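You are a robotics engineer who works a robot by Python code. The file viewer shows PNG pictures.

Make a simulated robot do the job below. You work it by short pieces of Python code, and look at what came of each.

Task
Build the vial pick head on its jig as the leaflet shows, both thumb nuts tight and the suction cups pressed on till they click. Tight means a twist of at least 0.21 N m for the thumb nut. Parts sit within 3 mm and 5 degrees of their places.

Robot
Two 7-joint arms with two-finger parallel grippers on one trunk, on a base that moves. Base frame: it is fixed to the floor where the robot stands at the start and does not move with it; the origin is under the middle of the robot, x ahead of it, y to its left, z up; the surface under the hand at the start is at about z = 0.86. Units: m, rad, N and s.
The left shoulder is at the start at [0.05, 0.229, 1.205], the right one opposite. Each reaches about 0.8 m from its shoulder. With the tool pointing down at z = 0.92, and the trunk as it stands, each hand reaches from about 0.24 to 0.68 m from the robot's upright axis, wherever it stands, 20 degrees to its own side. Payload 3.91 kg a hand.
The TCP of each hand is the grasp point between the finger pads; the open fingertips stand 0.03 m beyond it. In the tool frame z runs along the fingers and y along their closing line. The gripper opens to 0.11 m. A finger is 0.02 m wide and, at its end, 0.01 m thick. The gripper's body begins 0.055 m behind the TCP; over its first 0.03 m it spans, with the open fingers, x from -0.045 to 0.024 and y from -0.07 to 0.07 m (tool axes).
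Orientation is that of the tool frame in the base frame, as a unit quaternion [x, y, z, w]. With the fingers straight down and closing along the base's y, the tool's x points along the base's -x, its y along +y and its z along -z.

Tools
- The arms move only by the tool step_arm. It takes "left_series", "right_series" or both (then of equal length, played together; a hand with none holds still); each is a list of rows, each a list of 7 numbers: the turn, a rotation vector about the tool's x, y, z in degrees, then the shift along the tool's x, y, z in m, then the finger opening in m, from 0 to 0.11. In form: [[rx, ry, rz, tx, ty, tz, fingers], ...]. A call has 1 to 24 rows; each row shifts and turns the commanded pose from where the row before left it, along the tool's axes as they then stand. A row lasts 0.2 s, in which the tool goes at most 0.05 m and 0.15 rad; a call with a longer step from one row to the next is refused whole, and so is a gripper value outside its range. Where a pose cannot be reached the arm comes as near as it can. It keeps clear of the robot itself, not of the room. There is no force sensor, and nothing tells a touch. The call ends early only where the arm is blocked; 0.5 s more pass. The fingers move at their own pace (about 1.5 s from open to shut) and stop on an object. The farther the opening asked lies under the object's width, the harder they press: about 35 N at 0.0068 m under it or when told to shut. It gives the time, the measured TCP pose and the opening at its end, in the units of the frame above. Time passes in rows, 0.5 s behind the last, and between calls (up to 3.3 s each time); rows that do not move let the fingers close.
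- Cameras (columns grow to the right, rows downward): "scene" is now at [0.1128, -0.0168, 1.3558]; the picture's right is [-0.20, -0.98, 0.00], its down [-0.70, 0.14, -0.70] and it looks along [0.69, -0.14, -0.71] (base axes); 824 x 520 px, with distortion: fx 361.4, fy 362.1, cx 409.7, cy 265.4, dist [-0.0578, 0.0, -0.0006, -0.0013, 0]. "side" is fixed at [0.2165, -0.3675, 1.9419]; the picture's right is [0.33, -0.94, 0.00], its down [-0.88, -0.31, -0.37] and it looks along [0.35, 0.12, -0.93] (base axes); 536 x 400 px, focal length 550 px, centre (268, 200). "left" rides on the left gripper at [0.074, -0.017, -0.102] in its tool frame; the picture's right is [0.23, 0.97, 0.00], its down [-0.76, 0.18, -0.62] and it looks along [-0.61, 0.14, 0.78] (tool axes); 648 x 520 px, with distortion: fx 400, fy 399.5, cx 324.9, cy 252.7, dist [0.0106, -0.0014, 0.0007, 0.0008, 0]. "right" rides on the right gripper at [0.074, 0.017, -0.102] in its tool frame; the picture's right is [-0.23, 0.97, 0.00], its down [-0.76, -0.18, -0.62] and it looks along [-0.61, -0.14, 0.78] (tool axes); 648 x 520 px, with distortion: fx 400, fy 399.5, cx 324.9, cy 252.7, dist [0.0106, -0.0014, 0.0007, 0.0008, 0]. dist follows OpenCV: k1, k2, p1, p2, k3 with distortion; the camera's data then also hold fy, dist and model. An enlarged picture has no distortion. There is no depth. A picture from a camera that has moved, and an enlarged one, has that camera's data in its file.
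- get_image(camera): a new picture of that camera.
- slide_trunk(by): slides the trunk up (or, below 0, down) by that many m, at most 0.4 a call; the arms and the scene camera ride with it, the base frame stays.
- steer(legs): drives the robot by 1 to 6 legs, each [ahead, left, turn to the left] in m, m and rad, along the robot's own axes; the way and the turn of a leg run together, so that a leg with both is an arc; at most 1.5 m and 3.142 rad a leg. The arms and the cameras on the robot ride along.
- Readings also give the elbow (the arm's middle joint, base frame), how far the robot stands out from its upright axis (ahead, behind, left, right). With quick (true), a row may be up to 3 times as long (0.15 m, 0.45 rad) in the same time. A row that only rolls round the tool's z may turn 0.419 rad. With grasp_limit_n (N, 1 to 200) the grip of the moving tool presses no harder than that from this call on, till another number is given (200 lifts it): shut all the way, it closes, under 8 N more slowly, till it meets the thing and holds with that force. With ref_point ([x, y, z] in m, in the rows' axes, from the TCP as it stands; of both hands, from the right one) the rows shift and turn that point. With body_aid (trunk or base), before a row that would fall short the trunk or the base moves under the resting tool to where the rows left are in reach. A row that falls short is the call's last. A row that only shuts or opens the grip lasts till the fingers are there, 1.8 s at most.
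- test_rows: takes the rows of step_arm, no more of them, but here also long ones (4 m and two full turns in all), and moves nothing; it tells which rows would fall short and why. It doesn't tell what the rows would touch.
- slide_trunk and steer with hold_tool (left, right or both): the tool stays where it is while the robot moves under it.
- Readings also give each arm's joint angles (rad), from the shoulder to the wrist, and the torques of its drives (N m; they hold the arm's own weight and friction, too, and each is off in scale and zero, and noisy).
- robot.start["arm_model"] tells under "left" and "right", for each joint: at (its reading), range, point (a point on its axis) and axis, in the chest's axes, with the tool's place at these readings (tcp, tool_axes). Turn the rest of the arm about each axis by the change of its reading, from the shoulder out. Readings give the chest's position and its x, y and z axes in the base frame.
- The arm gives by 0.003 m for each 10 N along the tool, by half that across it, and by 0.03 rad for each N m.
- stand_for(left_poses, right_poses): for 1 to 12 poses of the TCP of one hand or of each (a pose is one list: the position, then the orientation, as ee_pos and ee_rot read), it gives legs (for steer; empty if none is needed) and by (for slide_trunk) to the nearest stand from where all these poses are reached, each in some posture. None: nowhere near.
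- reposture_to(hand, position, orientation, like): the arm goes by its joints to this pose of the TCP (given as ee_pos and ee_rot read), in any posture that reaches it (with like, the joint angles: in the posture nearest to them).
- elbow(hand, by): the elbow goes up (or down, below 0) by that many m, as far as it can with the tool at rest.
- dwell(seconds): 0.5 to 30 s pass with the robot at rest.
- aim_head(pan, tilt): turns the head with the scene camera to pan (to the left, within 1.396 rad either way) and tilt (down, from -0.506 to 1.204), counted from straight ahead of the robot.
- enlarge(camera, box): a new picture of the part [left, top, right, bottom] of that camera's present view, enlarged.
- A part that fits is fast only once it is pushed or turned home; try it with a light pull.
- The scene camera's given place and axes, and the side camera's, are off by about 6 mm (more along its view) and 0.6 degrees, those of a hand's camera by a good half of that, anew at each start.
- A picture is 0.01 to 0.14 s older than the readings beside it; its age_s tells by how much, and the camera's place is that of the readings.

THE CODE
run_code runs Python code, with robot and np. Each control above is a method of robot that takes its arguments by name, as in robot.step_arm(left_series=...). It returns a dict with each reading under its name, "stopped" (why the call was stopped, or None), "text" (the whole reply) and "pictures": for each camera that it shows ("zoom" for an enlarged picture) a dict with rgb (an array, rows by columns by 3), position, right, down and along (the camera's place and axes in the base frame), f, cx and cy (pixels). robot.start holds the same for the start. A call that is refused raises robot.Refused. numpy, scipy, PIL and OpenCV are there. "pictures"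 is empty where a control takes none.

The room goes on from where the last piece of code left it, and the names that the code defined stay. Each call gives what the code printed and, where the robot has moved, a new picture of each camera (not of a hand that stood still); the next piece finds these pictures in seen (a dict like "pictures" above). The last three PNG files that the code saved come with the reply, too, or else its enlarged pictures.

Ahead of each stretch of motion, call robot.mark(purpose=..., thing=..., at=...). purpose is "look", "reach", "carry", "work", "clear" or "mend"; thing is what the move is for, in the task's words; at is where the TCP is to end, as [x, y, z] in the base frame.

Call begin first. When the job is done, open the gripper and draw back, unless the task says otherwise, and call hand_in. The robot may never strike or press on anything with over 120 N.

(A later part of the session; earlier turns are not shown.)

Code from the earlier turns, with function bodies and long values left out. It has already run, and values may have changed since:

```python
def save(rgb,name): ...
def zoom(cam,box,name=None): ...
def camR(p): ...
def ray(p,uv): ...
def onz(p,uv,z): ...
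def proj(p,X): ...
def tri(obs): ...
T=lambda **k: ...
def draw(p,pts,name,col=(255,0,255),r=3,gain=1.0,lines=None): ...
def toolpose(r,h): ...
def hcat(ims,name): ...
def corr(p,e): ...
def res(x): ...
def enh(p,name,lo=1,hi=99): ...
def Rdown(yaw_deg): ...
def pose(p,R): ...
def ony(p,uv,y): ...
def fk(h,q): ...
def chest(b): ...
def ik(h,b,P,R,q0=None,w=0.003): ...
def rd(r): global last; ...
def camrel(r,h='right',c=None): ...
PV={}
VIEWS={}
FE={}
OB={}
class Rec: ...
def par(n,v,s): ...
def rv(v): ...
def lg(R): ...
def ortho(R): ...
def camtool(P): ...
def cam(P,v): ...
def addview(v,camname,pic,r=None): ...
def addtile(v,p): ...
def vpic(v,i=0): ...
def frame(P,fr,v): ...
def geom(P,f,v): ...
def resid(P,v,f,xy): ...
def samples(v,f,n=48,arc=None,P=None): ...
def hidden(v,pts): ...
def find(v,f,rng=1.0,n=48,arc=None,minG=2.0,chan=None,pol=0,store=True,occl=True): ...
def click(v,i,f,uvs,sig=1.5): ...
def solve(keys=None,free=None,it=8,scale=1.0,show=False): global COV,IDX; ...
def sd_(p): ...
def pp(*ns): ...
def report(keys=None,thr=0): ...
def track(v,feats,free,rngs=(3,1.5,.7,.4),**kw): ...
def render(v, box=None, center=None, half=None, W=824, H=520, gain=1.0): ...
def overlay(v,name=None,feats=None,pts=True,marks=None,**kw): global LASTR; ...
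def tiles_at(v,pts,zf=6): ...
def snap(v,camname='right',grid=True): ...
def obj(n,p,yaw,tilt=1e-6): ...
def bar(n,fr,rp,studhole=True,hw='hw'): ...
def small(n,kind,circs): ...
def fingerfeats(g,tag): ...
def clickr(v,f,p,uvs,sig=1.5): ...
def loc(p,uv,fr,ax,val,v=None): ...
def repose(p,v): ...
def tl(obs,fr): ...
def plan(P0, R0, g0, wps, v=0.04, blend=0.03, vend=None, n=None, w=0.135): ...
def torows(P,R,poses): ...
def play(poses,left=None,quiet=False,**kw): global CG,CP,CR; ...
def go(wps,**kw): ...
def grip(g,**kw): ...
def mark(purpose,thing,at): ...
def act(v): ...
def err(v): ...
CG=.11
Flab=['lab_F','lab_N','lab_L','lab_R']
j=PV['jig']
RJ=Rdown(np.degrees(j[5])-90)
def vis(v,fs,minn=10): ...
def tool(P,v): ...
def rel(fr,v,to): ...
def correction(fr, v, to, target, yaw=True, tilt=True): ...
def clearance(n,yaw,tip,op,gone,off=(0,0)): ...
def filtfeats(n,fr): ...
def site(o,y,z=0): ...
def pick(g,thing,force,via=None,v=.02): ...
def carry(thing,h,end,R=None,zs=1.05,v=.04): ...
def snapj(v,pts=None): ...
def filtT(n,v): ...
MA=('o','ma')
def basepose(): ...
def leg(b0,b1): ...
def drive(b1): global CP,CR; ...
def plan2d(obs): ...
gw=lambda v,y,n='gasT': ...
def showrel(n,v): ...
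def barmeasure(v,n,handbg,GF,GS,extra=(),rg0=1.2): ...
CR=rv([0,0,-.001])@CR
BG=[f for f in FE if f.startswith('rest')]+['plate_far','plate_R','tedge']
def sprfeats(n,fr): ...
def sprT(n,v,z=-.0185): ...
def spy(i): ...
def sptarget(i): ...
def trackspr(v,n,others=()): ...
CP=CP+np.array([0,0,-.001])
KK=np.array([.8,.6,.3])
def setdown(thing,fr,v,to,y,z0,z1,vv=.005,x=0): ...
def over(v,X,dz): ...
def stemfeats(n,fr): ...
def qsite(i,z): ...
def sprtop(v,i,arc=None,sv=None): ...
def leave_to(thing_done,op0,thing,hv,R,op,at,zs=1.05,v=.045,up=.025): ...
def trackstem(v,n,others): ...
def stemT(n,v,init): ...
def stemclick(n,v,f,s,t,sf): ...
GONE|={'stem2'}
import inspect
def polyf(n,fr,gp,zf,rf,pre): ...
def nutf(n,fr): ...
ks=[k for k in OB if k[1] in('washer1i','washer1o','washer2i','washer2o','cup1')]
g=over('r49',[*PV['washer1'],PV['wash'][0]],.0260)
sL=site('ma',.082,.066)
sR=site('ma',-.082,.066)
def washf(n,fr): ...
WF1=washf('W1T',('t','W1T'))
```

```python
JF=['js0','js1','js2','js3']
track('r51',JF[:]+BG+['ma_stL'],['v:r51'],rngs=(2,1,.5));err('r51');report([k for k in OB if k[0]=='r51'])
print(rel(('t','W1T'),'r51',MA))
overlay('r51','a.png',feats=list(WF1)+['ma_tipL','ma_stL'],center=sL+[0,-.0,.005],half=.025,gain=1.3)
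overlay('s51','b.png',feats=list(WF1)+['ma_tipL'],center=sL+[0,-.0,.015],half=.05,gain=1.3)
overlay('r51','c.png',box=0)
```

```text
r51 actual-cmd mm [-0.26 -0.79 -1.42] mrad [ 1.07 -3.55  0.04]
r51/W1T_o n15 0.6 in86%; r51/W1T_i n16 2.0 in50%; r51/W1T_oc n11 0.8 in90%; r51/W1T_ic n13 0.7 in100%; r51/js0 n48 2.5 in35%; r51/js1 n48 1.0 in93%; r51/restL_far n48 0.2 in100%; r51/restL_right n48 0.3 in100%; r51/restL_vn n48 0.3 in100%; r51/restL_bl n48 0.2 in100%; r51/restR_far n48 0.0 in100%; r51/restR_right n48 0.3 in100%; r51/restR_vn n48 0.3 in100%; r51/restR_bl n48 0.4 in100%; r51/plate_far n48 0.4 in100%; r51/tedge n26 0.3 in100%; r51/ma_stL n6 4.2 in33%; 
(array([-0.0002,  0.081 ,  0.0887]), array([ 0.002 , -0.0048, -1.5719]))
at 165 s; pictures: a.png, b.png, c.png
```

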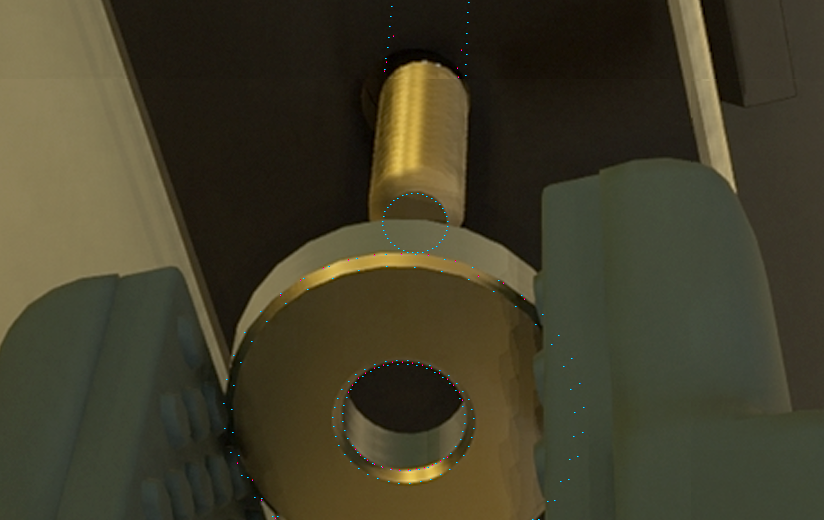

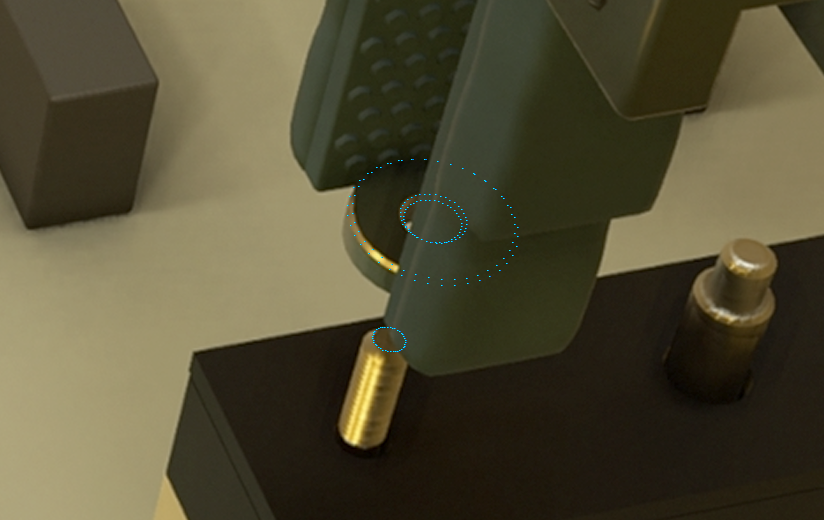

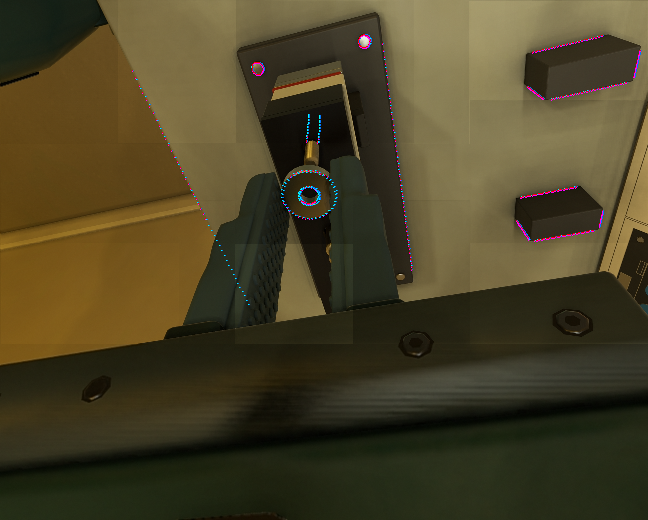

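```python
P1,R1=correction(('t','W1T'),'r51',MA,[0,.082,.0725],yaw=False,tilt=False);P1=P1+(1-KK)*(tool(PV,'r51')[0]-CP)*np.array([0,0,1]);print(P1-CP)
mark('carry','washer',P1-[0,0,.02]);go([(P1,R1,CG)],v=.008)
snapj('52')
track('r52',['js1']+BG,['v:r52'],rngs=(2,1,.5));err('r52');report([k for k in OB if k[0]=='r52'])
print(rel(('t','W1T'),'r52',MA))
overlay('r52','a.png',feats=list(WF1)+['ma_tipL'],center=sL+[0,-.0,.005],half=.025,gain=1.3)
overlay('s52','b.png',feats=list(WF1)+['ma_tipL'],center=sL+[0,-.0,.005],half=.04,gain=1.3)
```

```text
[ 0.0002  0.001  -0.0172]
t 165.7 stopped None R [0.5334, -0.1662, 1.0261] [0.684, 0.73, 0.001, 0.001] gap 0.0189 
  q [1.801, 0.935, -1.796, 2.121, -1.478, 1.466, -0.436] tq [10.22, -1.11, 5.05, -1.14, -0.12, -0.08, -0.02] elb [0.4053, -0.4383, 1.2456] chest [0.1449, 0.0204, 1.2046]
  read-cmd [ 0.2 -0.1 -0.7] [ 0.1 -2.8  2.2] rows 4
r52 actual-cmd mm [-0.03 -0.94 -0.77] mrad [-0.06 -4.34  1.69]
r52/js1 n48 1.0 in91%; r52/restL_right n48 0.1 in100%; r52/restL_vn n48 0.2 in100%; r52/restL_bl n48 0.2 in100%; r52/restR_far n48 0.1 in100%; r52/restR_right n48 0.3 in100%; r52/restR_vn n48 0.4 in100%; r52/restR_bl n48 0.5 in100%; r52/plate_far n47 0.3 in100%; r52/tedge n26 0.2 in100%; 
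(array([0.0002, 0.0818, 0.0722]), array([ 0.0016, -0.0063, -1.5703]))
at 166 s; pictures: scene, right, side, a.png, b.png
```

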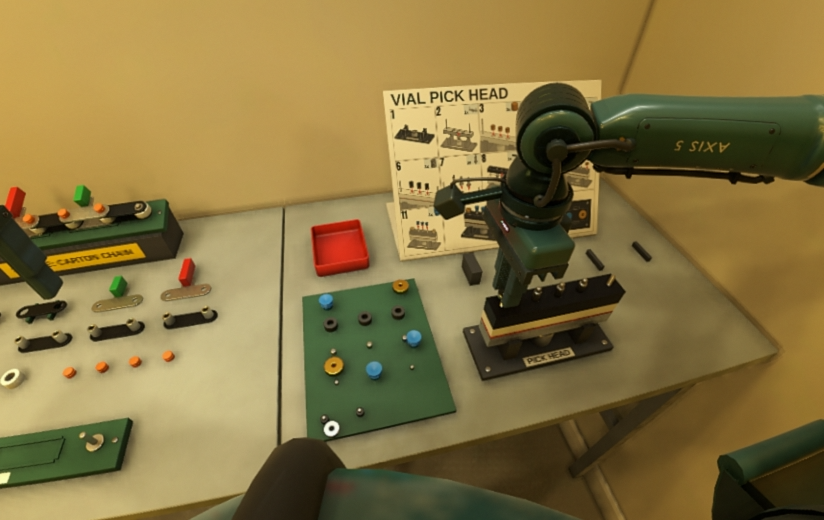

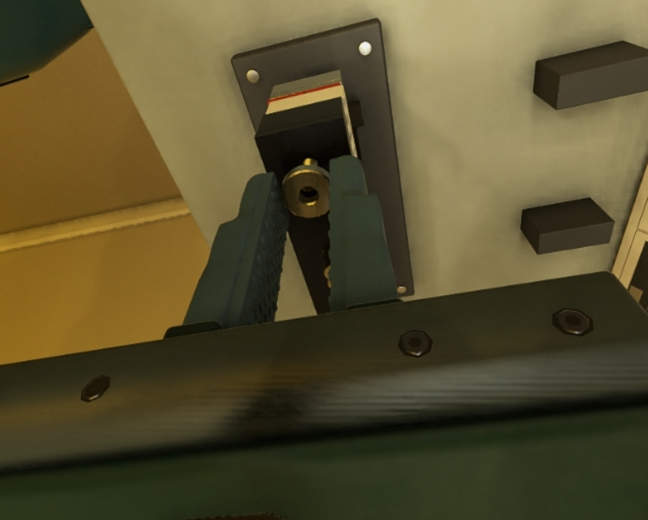

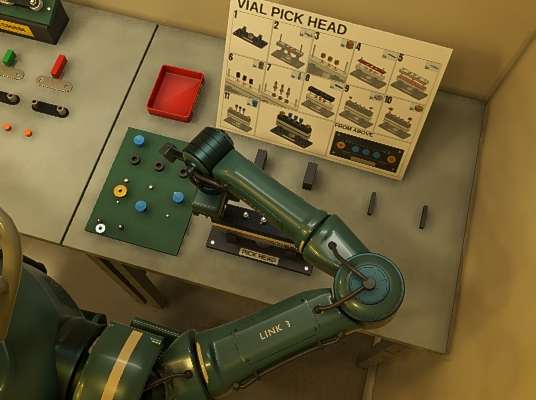

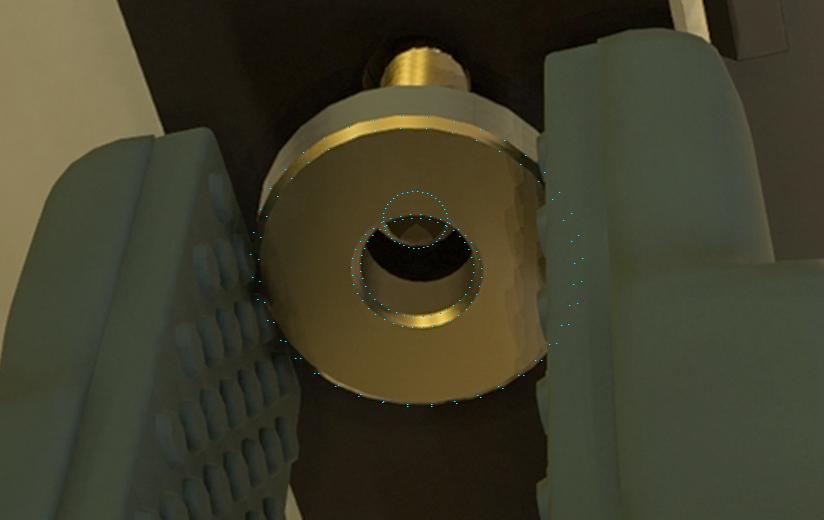

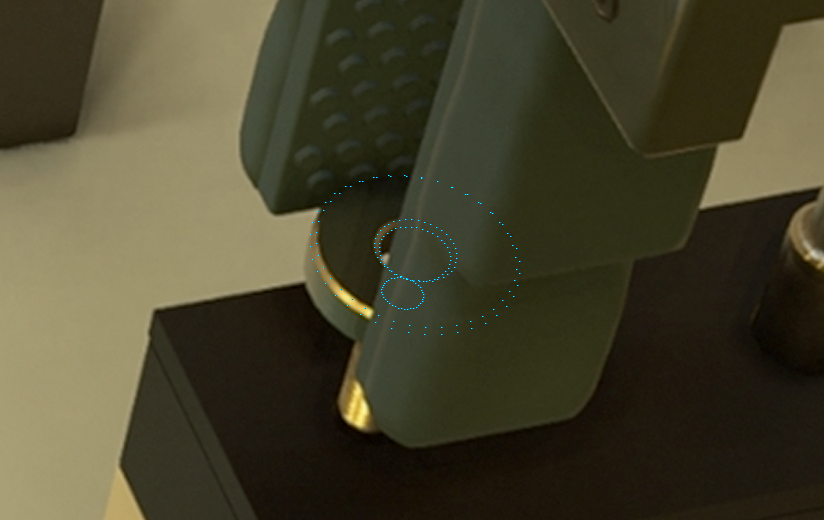

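```python
P=CP+np.array([-.0001,.0001,-.0198]);mark('carry','washer',P);go([(P,CR,CG)],v=.006,vend=1.5)
snapj('53')
track('r53',['js1']+BG,['v:r53'],rngs=(2,1,.5));err('r53')
track('r53',WF1,['W1T'],rngs=(.5,.25));pp('W1T')
print(rel(('t','W1T'),'r53',MA))
a=overlay('r53',None,feats=list(WF1)+['ma_tipL'],center=sL+[0,-.0,-.012],half=.025,gain=1.3,W=600,H=520)
b=overlay('s53',None,feats=list(WF1)+['ma_tipL'],center=sL+[0,-.0,-.012],half=.03,gain=1.3,W=600,H=520);hcat([a,b],'a.png')
```

```text
t 167.0 stopped None R [0.5334, -0.1661, 1.0076] [0.684, 0.73, 0.001, 0.001] gap 0.0189 
  q [1.759, 0.93, -1.817, 2.121, -1.525, 1.431, -0.428] tq [10.65, -0.67, 5.06, -0.43, -0.17, -0.08, 0.0] elb [0.4073, -0.4357, 1.2379] chest [0.1449, 0.0204, 1.2046]
  read-cmd [ 0.3 -0.1  0.6] [ 0.1 -2.8  2.2] rows 5
r53 actual-cmd mm [ 0.09 -0.19 -0.51] mrad [-0.02 -3.45  1.6 ]
W1T [  0.42   0.02 -25.62   2.72 -11.43   0.  ] +- [0.2  0.07 0.36 6.48 6.8  0.  ]
(array([0.0003, 0.0825, 0.0522]), array([-0.0043, -0.014 , -1.5703]))
at 167 s; pictures: scene, right, side, a.png
```

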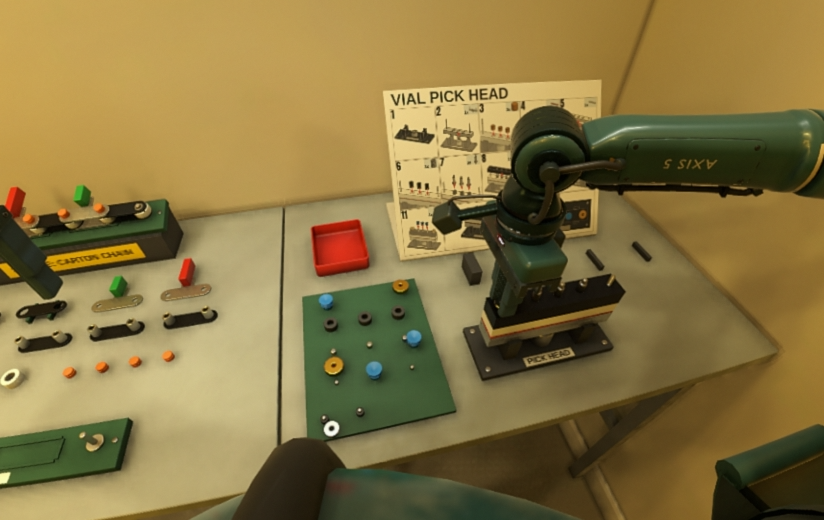

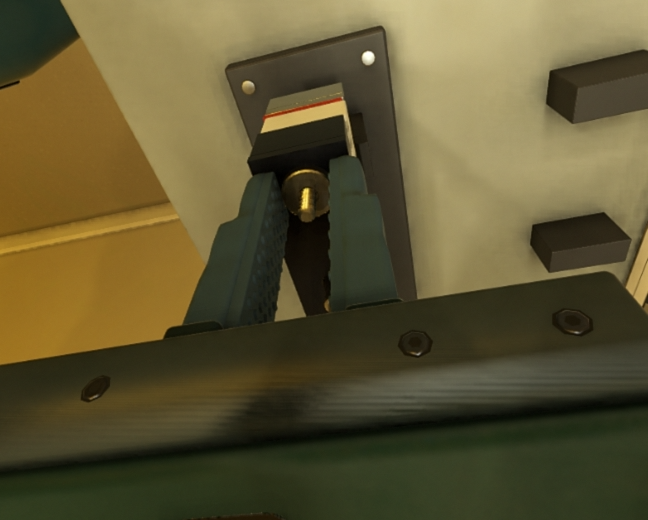

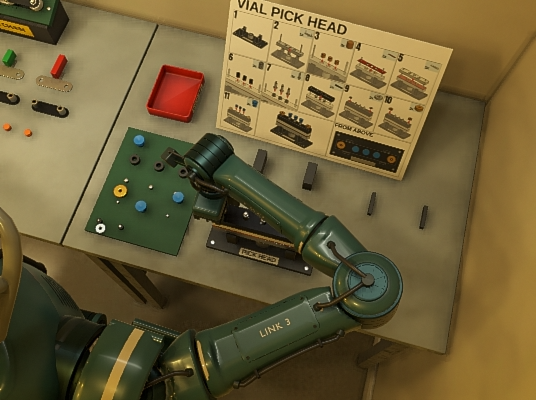

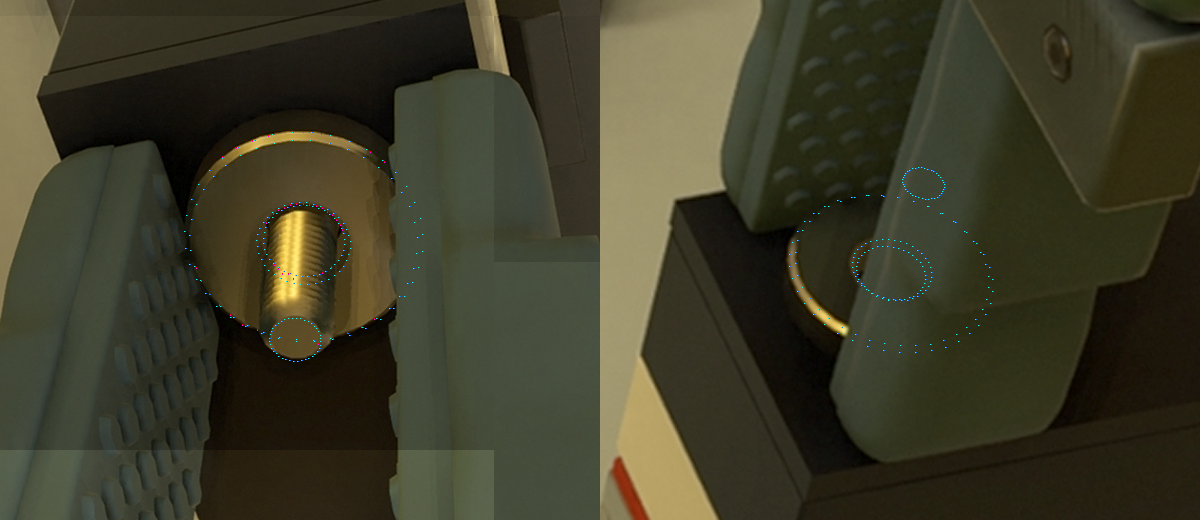

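```python
Rw=Rdown(-148);w2=np.r_[PV['washer2'],.899]
leave_to('washer',.029,'washer',np.r_[w2[:2],.928],Rw,.029,w2,zs=1.045,up=.02)
GONE.add('washer1')
snap('r54')
WO={'washer2o':dict(arc=(100,260)),'washer2i':dict(arc=(-60,60))}
track('r54',WO,['v:r54'],rngs=(1.5,.7,.3));err('r54');report([k for k in OB if k[0]=='r54'])
overlay('r54','a.png',center=[*PV['washer2'],.872],half=.045,gain=1.3)
```

```text
t 170.7 stopped None R [0.4466, 0.0736, 0.9269] [0.961, 0.278, 0.0, 0.0] gap 0.0291 
  q [1.649, 0.075, -1.93, 1.923, -1.621, 1.215, 1.316] tq [12.04, 1.13, 5.38, -0.03, -0.16, 0.01, 0.0] elb [0.511, -0.2013, 1.221] chest [0.1445, 0.0202, 1.2042]
  read-cmd [-1.7  0.8 -1.1] [0.  0.  4.7] rows 13
r54 actual-cmd mm [-1.8   0.28 -1.1 ] mrad [-1.18 -0.19  4.86]
r54/washer2o n21 2.8 in38%; r54/washer2i n16 1.1 in68%;
at 171 s; pictures: scene, right, side, a.png
```

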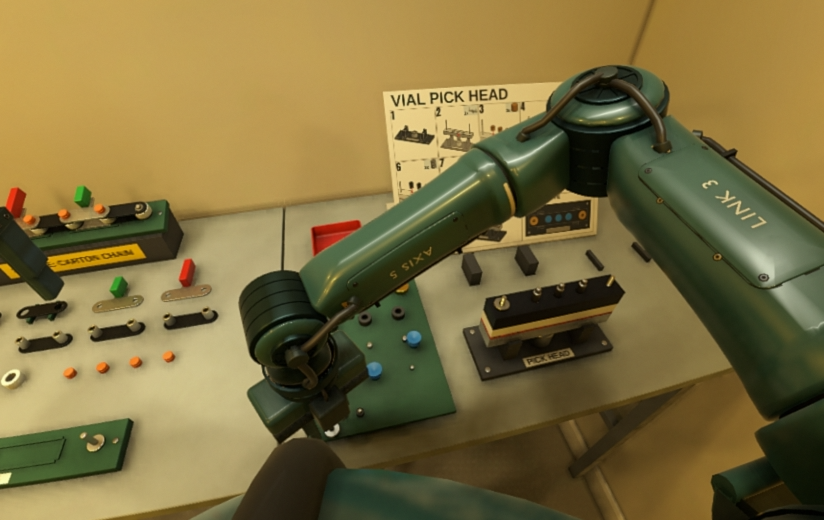

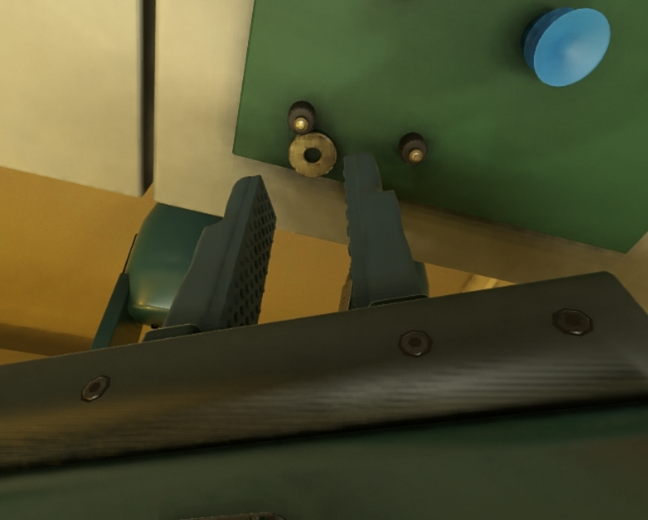

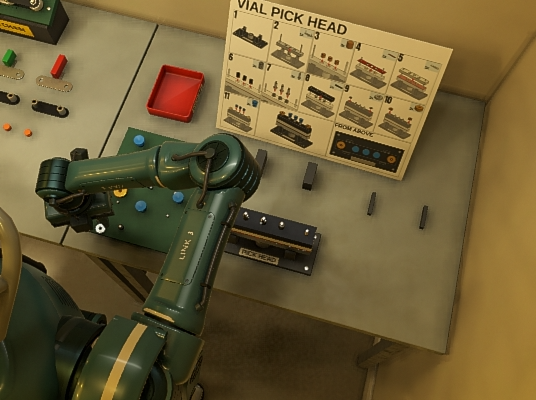

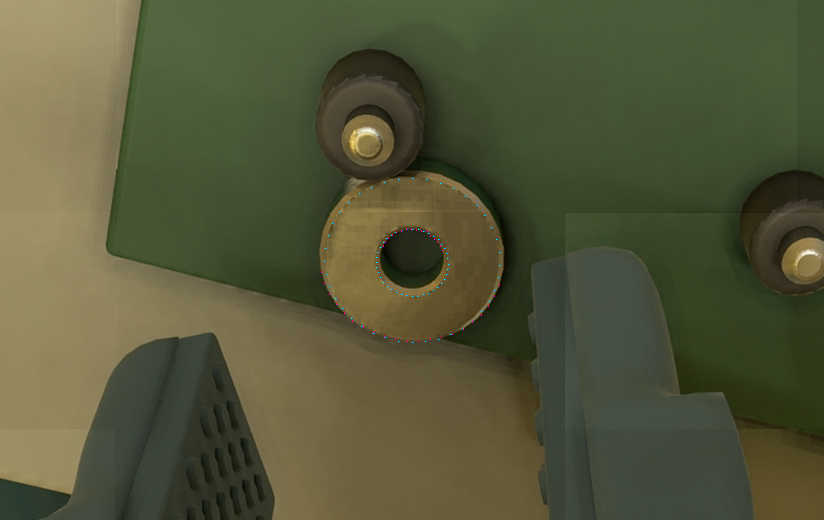

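```python
track('r54',{**WO,'cup1':{}},['v:r54'],rngs=(1.5,.7,.3));err('r54');report([k for k in OB if k[0]=='r54'])
par('W2',[*PV['washer2'],PV['wash'][0],0,0,0],[.001,.001,.0004,.02,.02,1e-6]);WF=washf('W2',('o','W2'))
track('r54',WF,['W2'],rngs=(.6,.3));pp('W2')
g=over('r54',PV['W2'][:3],.0262);print(g)
assert abs(g[2]-.8993)<.001 and np.linalg.norm(g[:2]-PV['washer2'])<.002
pick(g,'washer',12,v=.012)
snap('r55')
par('W2T',[0,0,-.0256,0,0,0],[.002,.0005,.0006,.01,.01,1e-6]);WF2=washf('W2T',('t','W2T'))
track('r55',WF2,['W2T'],rngs=(1.2,.5,.25));pp('W2T');report([k for k in OB if k[0]=='r55'])
overlay('r55','a.png',center=[*PV['washer2'],.872],half=.035,gain=1.3)
```

```text
r54 actual-cmd mm [-2.13  0.3  -1.61] mrad [-2.02 -1.55  1.34]
r54/washer2o n21 2.5 in33%; r54/washer2i n16 1.5 in62%; r54/cup1 n48 0.3 in100%; 
W2 [448.54  73.   872.98   5.51 -14.04   0.  ] +- [ 0.15  0.05  0.35 10.08  7.76  0.  ]
[0.4489 0.0729 0.9003]
Traceback (most recent call last):
  File "code101", line 5, in <module>
    assert abs(g[2]-.8993)<.001 and np.linalg.norm(g[:2]-PV['washer2'])<.002
           ^^^^^^^^^^^^^^^^^^^^^^^^^^^^^^^^^^^^^^^^^^^^^^^^^^^^^^^^^^^^^^^^^
AssertionError
at 171 s; pictures: none, as the robot has not moved
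```

```python
g[2]=.8998
pick(g,'washer',12,v=.012)
snap('r55')
par('W2T',[0,0,-.0256,0,0,0],[.002,.0005,.0006,.01,.01,1e-6]);WF2=washf('W2T',('t','W2T'))
track('r55',WF2,['W2T'],rngs=(1.2,.5,.25));pp('W2T');report([k for k in OB if k[0]=='r55'])
overlay('r55','a.png',center=[*PV['washer2'],.872],half=.035,gain=1.3)
```

```text
t 173.2 stopped None R [0.4482, 0.072, 0.8988] [0.961, 0.278, 0.001, 0.0] gap 0.019 
  q [1.606, 0.058, -1.988, 1.888, -1.674, 1.168, 1.316] tq [11.98, 0.56, 5.02, -0.25, -0.13, 0.01, -0.02] elb [0.513, -0.1964, 1.2101] chest [0.1445, 0.0202, 1.2046]
  read-cmd [-0.7 -0.9 -1. ] [ 0.6 -1.9  4.7] rows 1
W2T [ -0.69   0.02 -25.26  -1.35   2.45   0.  ] +- [0.2  0.07 0.36 6.38 6.44 0.  ]
r55/W2T_o n16 0.8 in81%; r55/W2T_i n16 2.0 in50%; r55/W2T_oc n11 0.4 in72%; r55/W2T_ic n13 1.3 in100%;
at 173 s; pictures: scene, right, side, a.png
```

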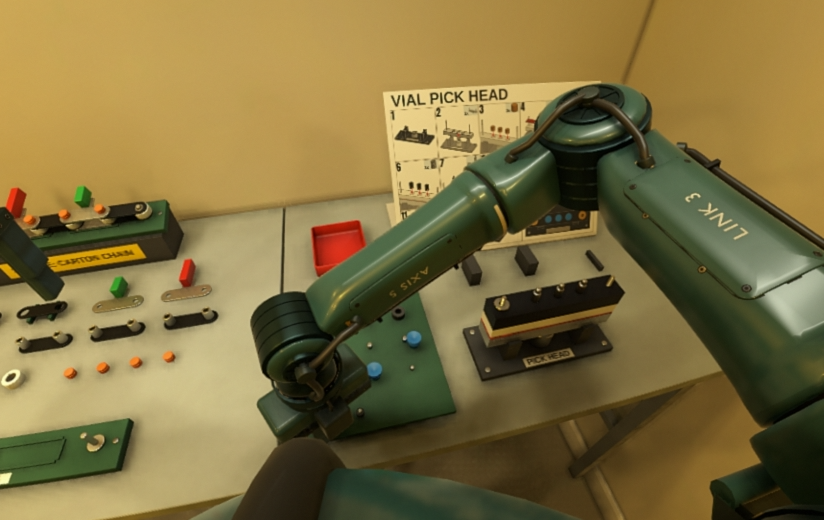

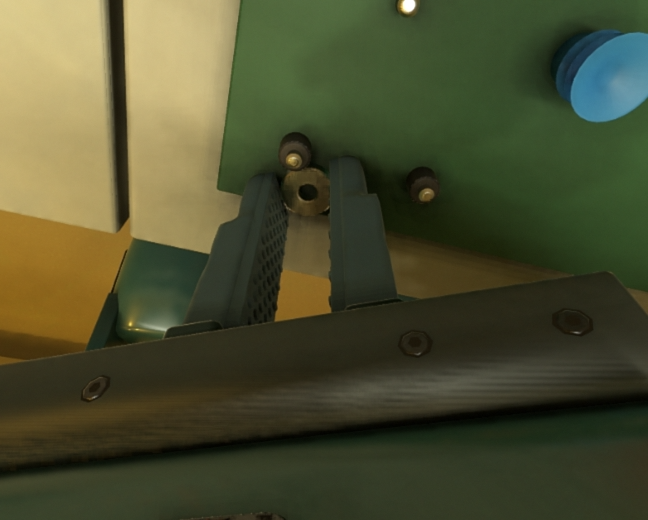

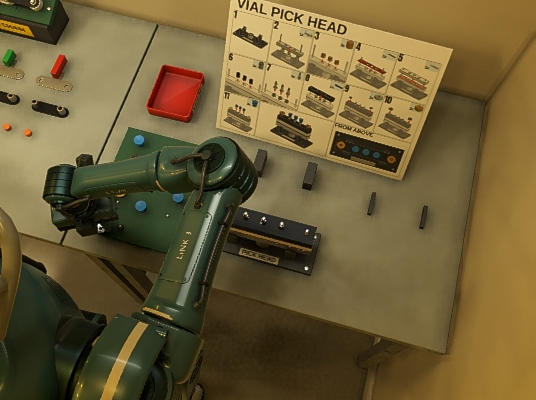

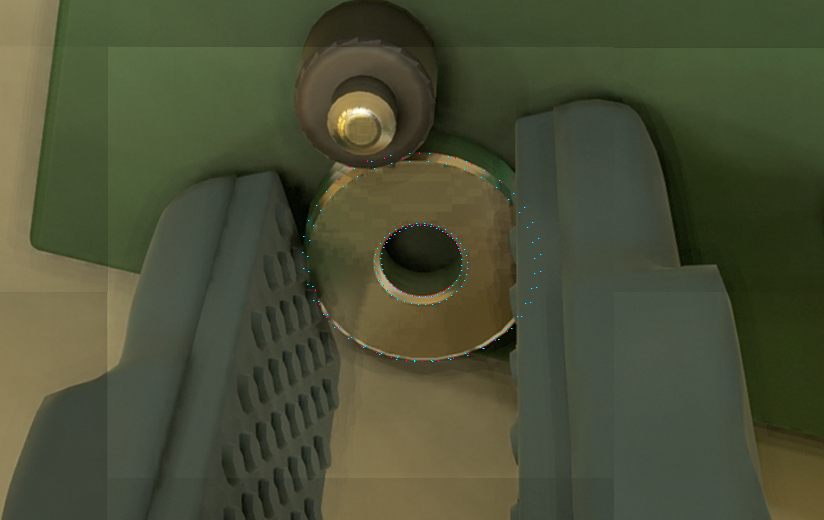

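```python
off=RJ@np.diag([-1.,1,-1])@np.r_[PV['W2T'][:2],0]
h=np.r_[sR[:2]-off[:2],1.046];mark('carry','washer',np.r_[h[:2],1.0069])
a=CP+[-.0025,-.0015,.03]
go([(a,CR,CG),(np.r_[a[:2],1.06],CR,CG),(np.r_[h[:2],1.06],RJ,CG),(h,RJ,CG)],blend=[.01,.06,.035],v=.045)
GONE.add('washer2')
snapj('56')
track('r56',WF2,['W2T'],rngs=(.8,.5,.25));pp('W2T')
track('r56',BG+['U0_n'],['v:r56'],rngs=(2,1,.5));err('r56');report([k for k in OB if k[0]=='r56'])
print(rel(('t','W2T'),'r56',MA))
a=overlay('r56',None,feats=list(WF2)+['ma_tipR','U0_n'],center=sR+[0,.01,.005],half=.035,gain=1.3,W=600,H=520)
b=overlay('s56',None,feats=list(WF2)+['ma_tipR'],center=sR+[0,-.0,.01],half=.04,gain=1.3,W=600,H=520);hcat([a,b],'a.png')
overlay('r56','c.png',box=0)
```

```text
t 176.6 stopped None R [0.5442, -0.3327, 1.0458] [0.682, 0.731, 0.0, -0.002] gap 0.019 
  q [1.812, 1.354, -1.749, 1.986, -1.497, 1.604, -0.977] tq [7.99, -1.48, 5.52, -0.22, -0.01, -0.1, -0.07] elb [0.294, -0.503, 1.2245] chest [0.1437, 0.0204, 1.2078]
  read-cmd [ 0.7 -1.3 -0.2] [2.7 2.9 6.5] rows 15
W2T [ -0.6   -0.13 -25.65   1.98   6.29   0.  ] +- [0.19 0.07 0.36 6.22 6.45 0.  ]
r56 actual-cmd mm [ 0.84 -1.4  -0.3 ] mrad [-1.92  0.23  7.03]
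r56/W2T_o n16 1.4 in93%; r56/W2T_i n16 1.8 in56%; r56/W2T_oc n11 0.8 in100%; r56/W2T_ic n13 0.3 in100%; r56/plate_far n12 0.1 in100%; r56/plate_R n48 0.3 in100%; r56/tedge n21 0.3 in100%; r56/U0_n n48 1.5 in58%; 
(array([ 0.0006, -0.0836,  0.0914]), array([ 0.0047,  0.0022, -1.5649]))
at 177 s; pictures: scene, right, side, a.png, c.png
```

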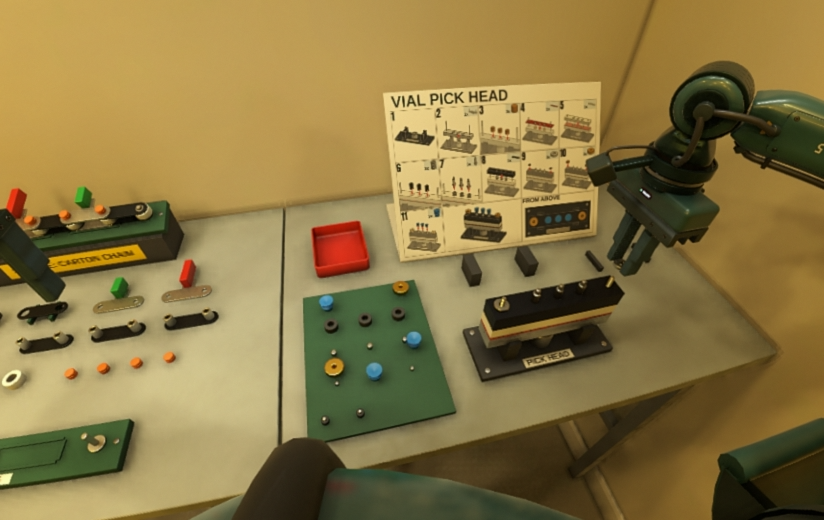

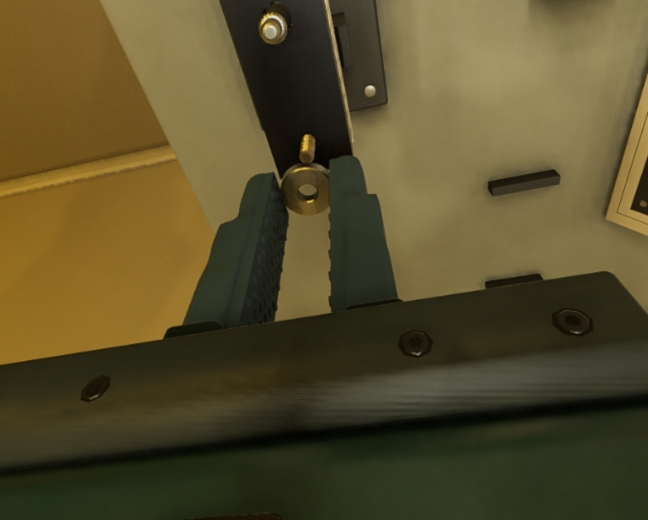

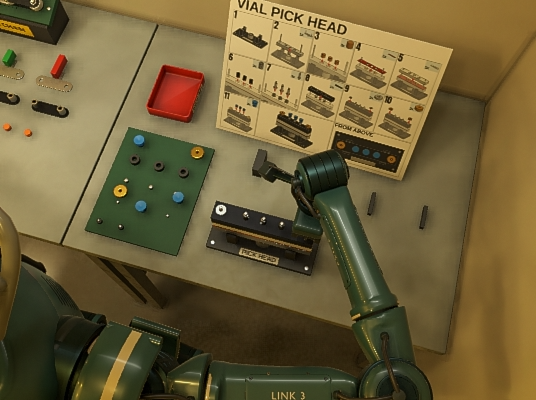

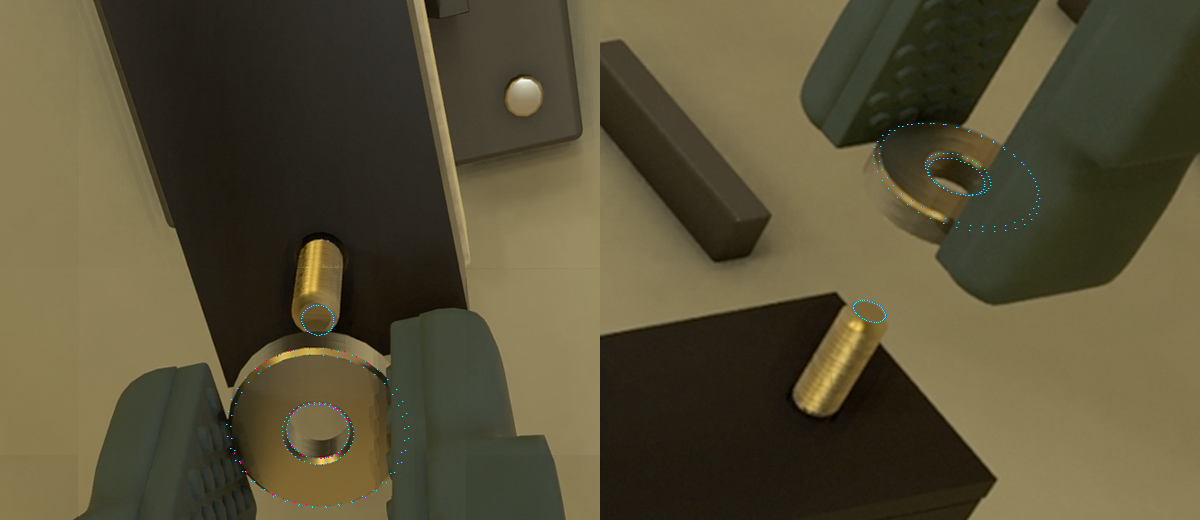

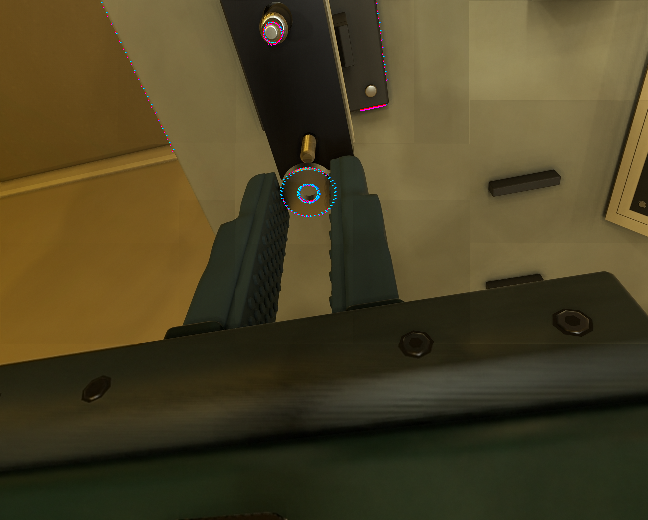

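```python
track('r56',{**{k:{} for k in ['plate_far','plate_R','tedge','js2']},'ma_tipR':dict(arc=(-80,80))},['v:r56'],rngs=(1,.5,.3));err('r56');report([k for k in OB if k[0]=='r56'])
print(rel(('t','W2T'),'r56',MA))
zoom('scene',[515,150,605,207],'a.png');zoom('scene',[400,195,520,262],'b.png');zoom('scene',[512,190,612,250],'c.png')
```

```text
r56 actual-cmd mm [ 1.18 -2.03 -0.53] mrad [1.14 1.98 7.13]
r56/W2T_o n16 1.4 in93%; r56/W2T_i n16 1.8 in56%; r56/W2T_oc n11 0.8 in100%; r56/W2T_ic n13 0.3 in100%; r56/plate_far n12 0.2 in100%; r56/plate_R n48 0.5 in100%; r56/tedge n21 0.2 in100%; r56/U0_n n48 7.9 in33%; r56/js2 n48 1.6 in72%; r56/ma_tipR n21 0.2 in100%; 
(array([ 0.0008, -0.0842,  0.0912]), array([ 0.006 ,  0.0059, -1.5648]))
at 177 s; pictures: a.png, b.png, c.png
```

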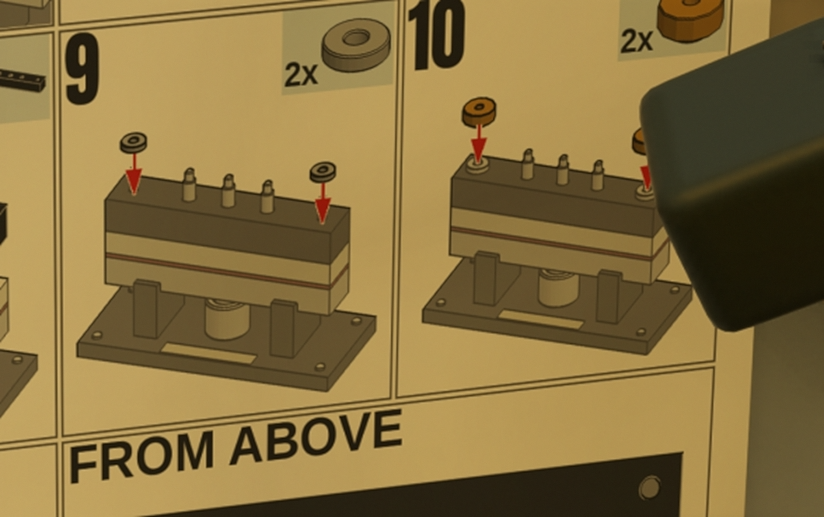

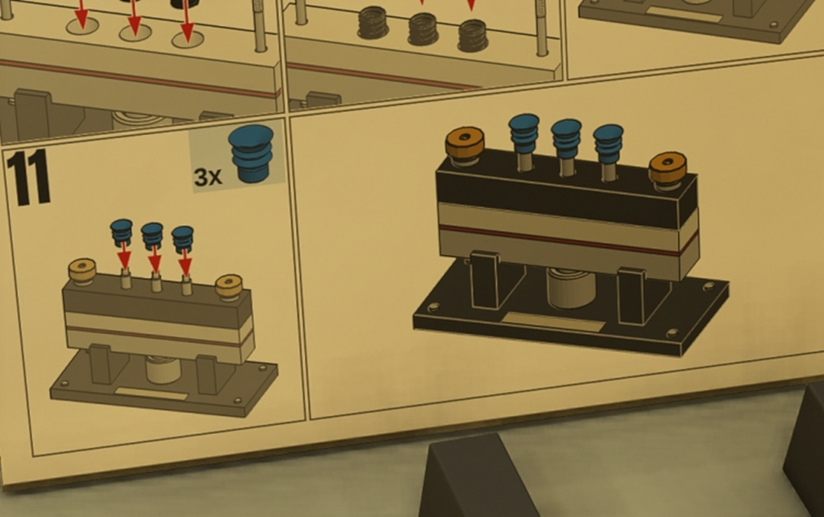

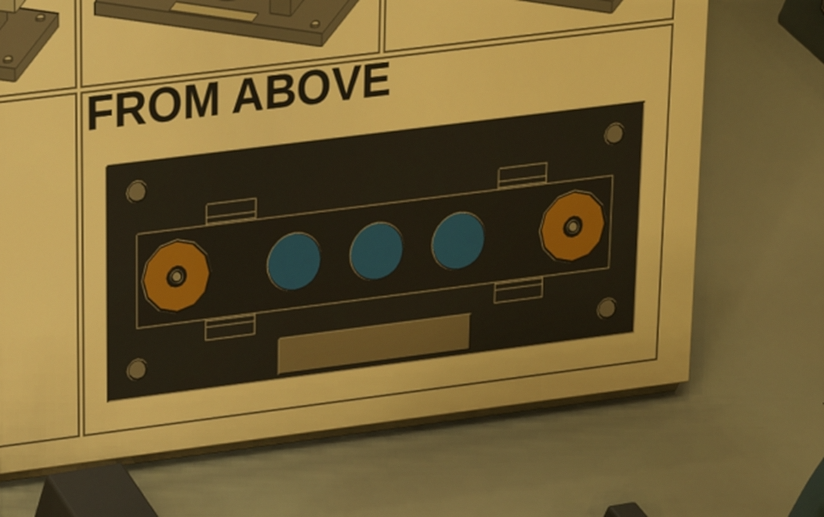

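```python
P1,R1=correction(('t','W2T'),'r56',MA,[0,-.082,.0725],yaw=False,tilt=False);P1=P1+np.array([.2,.25,.5])*(tool(PV,'r56')[0]-CP);print(P1-CP)
mark('carry','washer',P1-[0,0,.02]);go([(P1,R1,CG)],v=.008)
snapj('57')
track('r57',['plate_far','plate_R','tedge','js2'],['v:r57'],rngs=(2,1,.5));err('r57');report([k for k in OB if k[0]=='r57'])
print(rel(('t','W2T'),'r57',MA))
a=overlay('r57',None,feats=list(WF2)+['ma_tipR'],center=sR+[0,-.0,.005],half=.02,gain=1.3,W=600,H=520)
b=overlay('s57',None,feats=list(WF2)+['ma_tipR'],center=sR+[0,-.0,.005],half=.03,gain=1.3,W=600,H=520);hcat([a,b],'a.png')
```

```text
[-0.0007  0.0016 -0.0189]
t 177.8 stopped None R [0.5443, -0.3295, 1.027] [0.682, 0.731, 0.0, -0.002] gap 0.019 
  q [1.77, 1.353, -1.766, 1.998, -1.529, 1.553, -0.963] tq [8.17, -1.9, 5.04, -0.36, -0.16, -0.08, -0.02] elb [0.2982, -0.501, 1.2183] chest [0.1436, 0.0203, 1.2078]
  read-cmd [ 1.5  0.3 -0.1] [2.7 2.9 6.5] rows 5
r57 actual-cmd mm [ 1.2  -0.38 -1.15] mrad [1.43 1.26 5.52]
r57/plate_far n13 0.1 in100%; r57/plate_R n48 0.7 in100%; r57/tedge n22 0.3 in100%; r57/js2 n48 1.7 in58%; 
(array([ 0.0003, -0.0809,  0.0716]), array([ 0.0068,  0.0055, -1.5664]))
at 178 s; pictures: scene, right, side, a.png
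```

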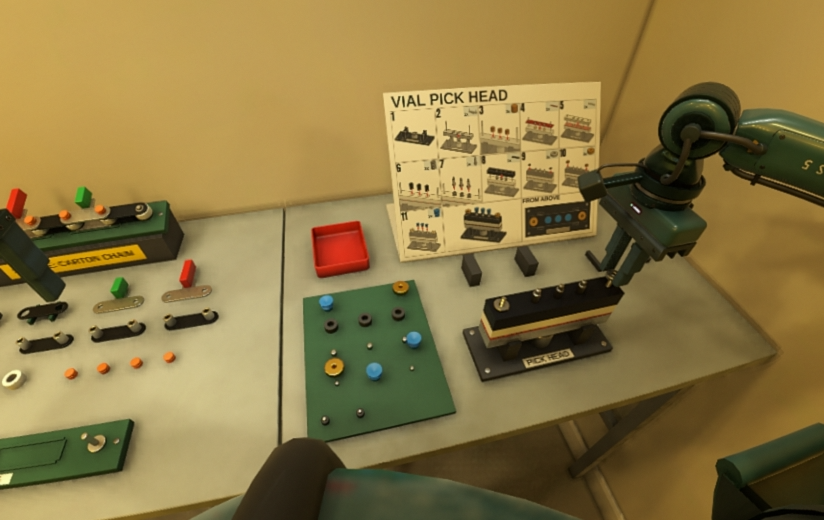

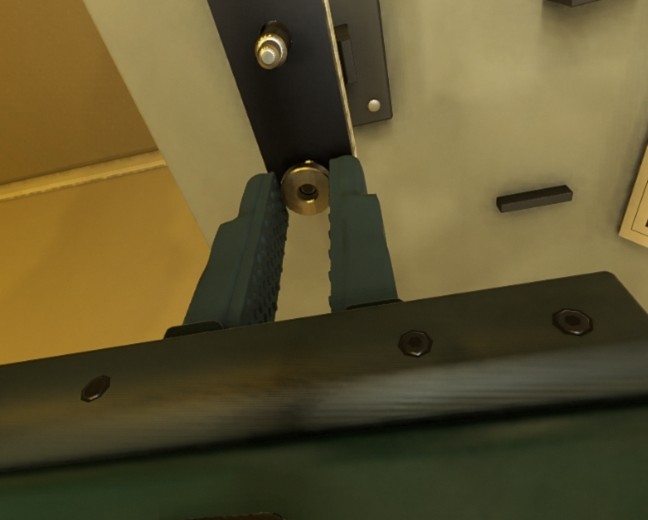

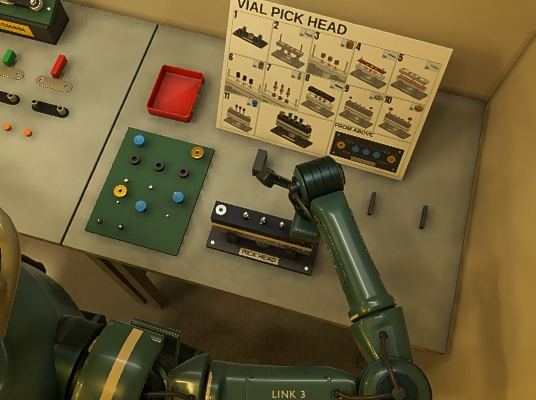

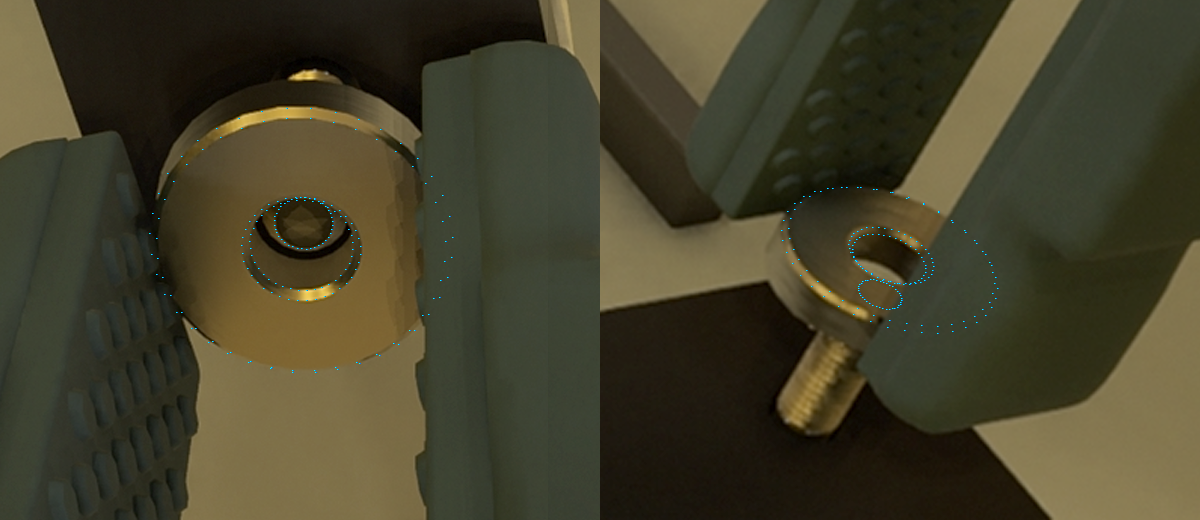

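```python
A=CP+np.array([-.0002,-.0013,-.0004]);P=CP+np.array([-.0002,-.0012,-.0191]);mark('carry','washer',P)
play([(A,CR,CG),(A+[0,0,-.0008],CR,CG)]+plan(A+[0,0,-.0008],CR,CG,[(P,CR,CG)],v=.005,vend=1.5))
snapj('58')
track('r58',['plate_far','plate_R','tedge','js2'],['v:r58'],rngs=(2,1,.5));err('r58');report([k for k in OB if k[0]=='r58'])
print(rel(('t','W2T'),'r58',MA))
a=overlay('r58',None,feats=list(WF2)+['ma_tipR'],center=sR+[0,-.0,-.012],half=.025,gain=1.3,W=600,H=520)
b=overlay('s58',None,feats=list(WF2)+['ma_tipR'],center=sR+[0,-.0,-.012],half=.03,gain=1.3,W=600,H=520);hcat([a,b],'a.png')
```

```text
t 179.4 stopped None R [0.545, -0.3328, 1.0074] [0.682, 0.731, 0.0, -0.002] gap 0.019 
  q [1.731, 1.358, -1.782, 1.997, -1.56, 1.506, -0.97] tq [7.91, -0.52, 5.14, -0.2, -0.23, -0.09, 0.0] elb [0.2969, -0.5033, 1.2189] chest [0.1436, 0.0203, 1.2078]
  read-cmd [ 2.4 -1.8 -0.6] [2.7 2.9 6.5] rows 7
r58 actual-cmd mm [ 1.28 -1.38 -0.33] mrad [2.67 2.02 5.61]
r58/plate_far n13 0.1 in100%; r58/plate_R n48 0.5 in100%; r58/tedge n22 0.2 in100%; r58/js2 n48 2.0 in50%; 
(array([ 0.0001, -0.083 ,  0.0533]), array([ 0.0072,  0.007 , -1.5663]))
at 179 s; pictures: scene, right, side, a.png
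```

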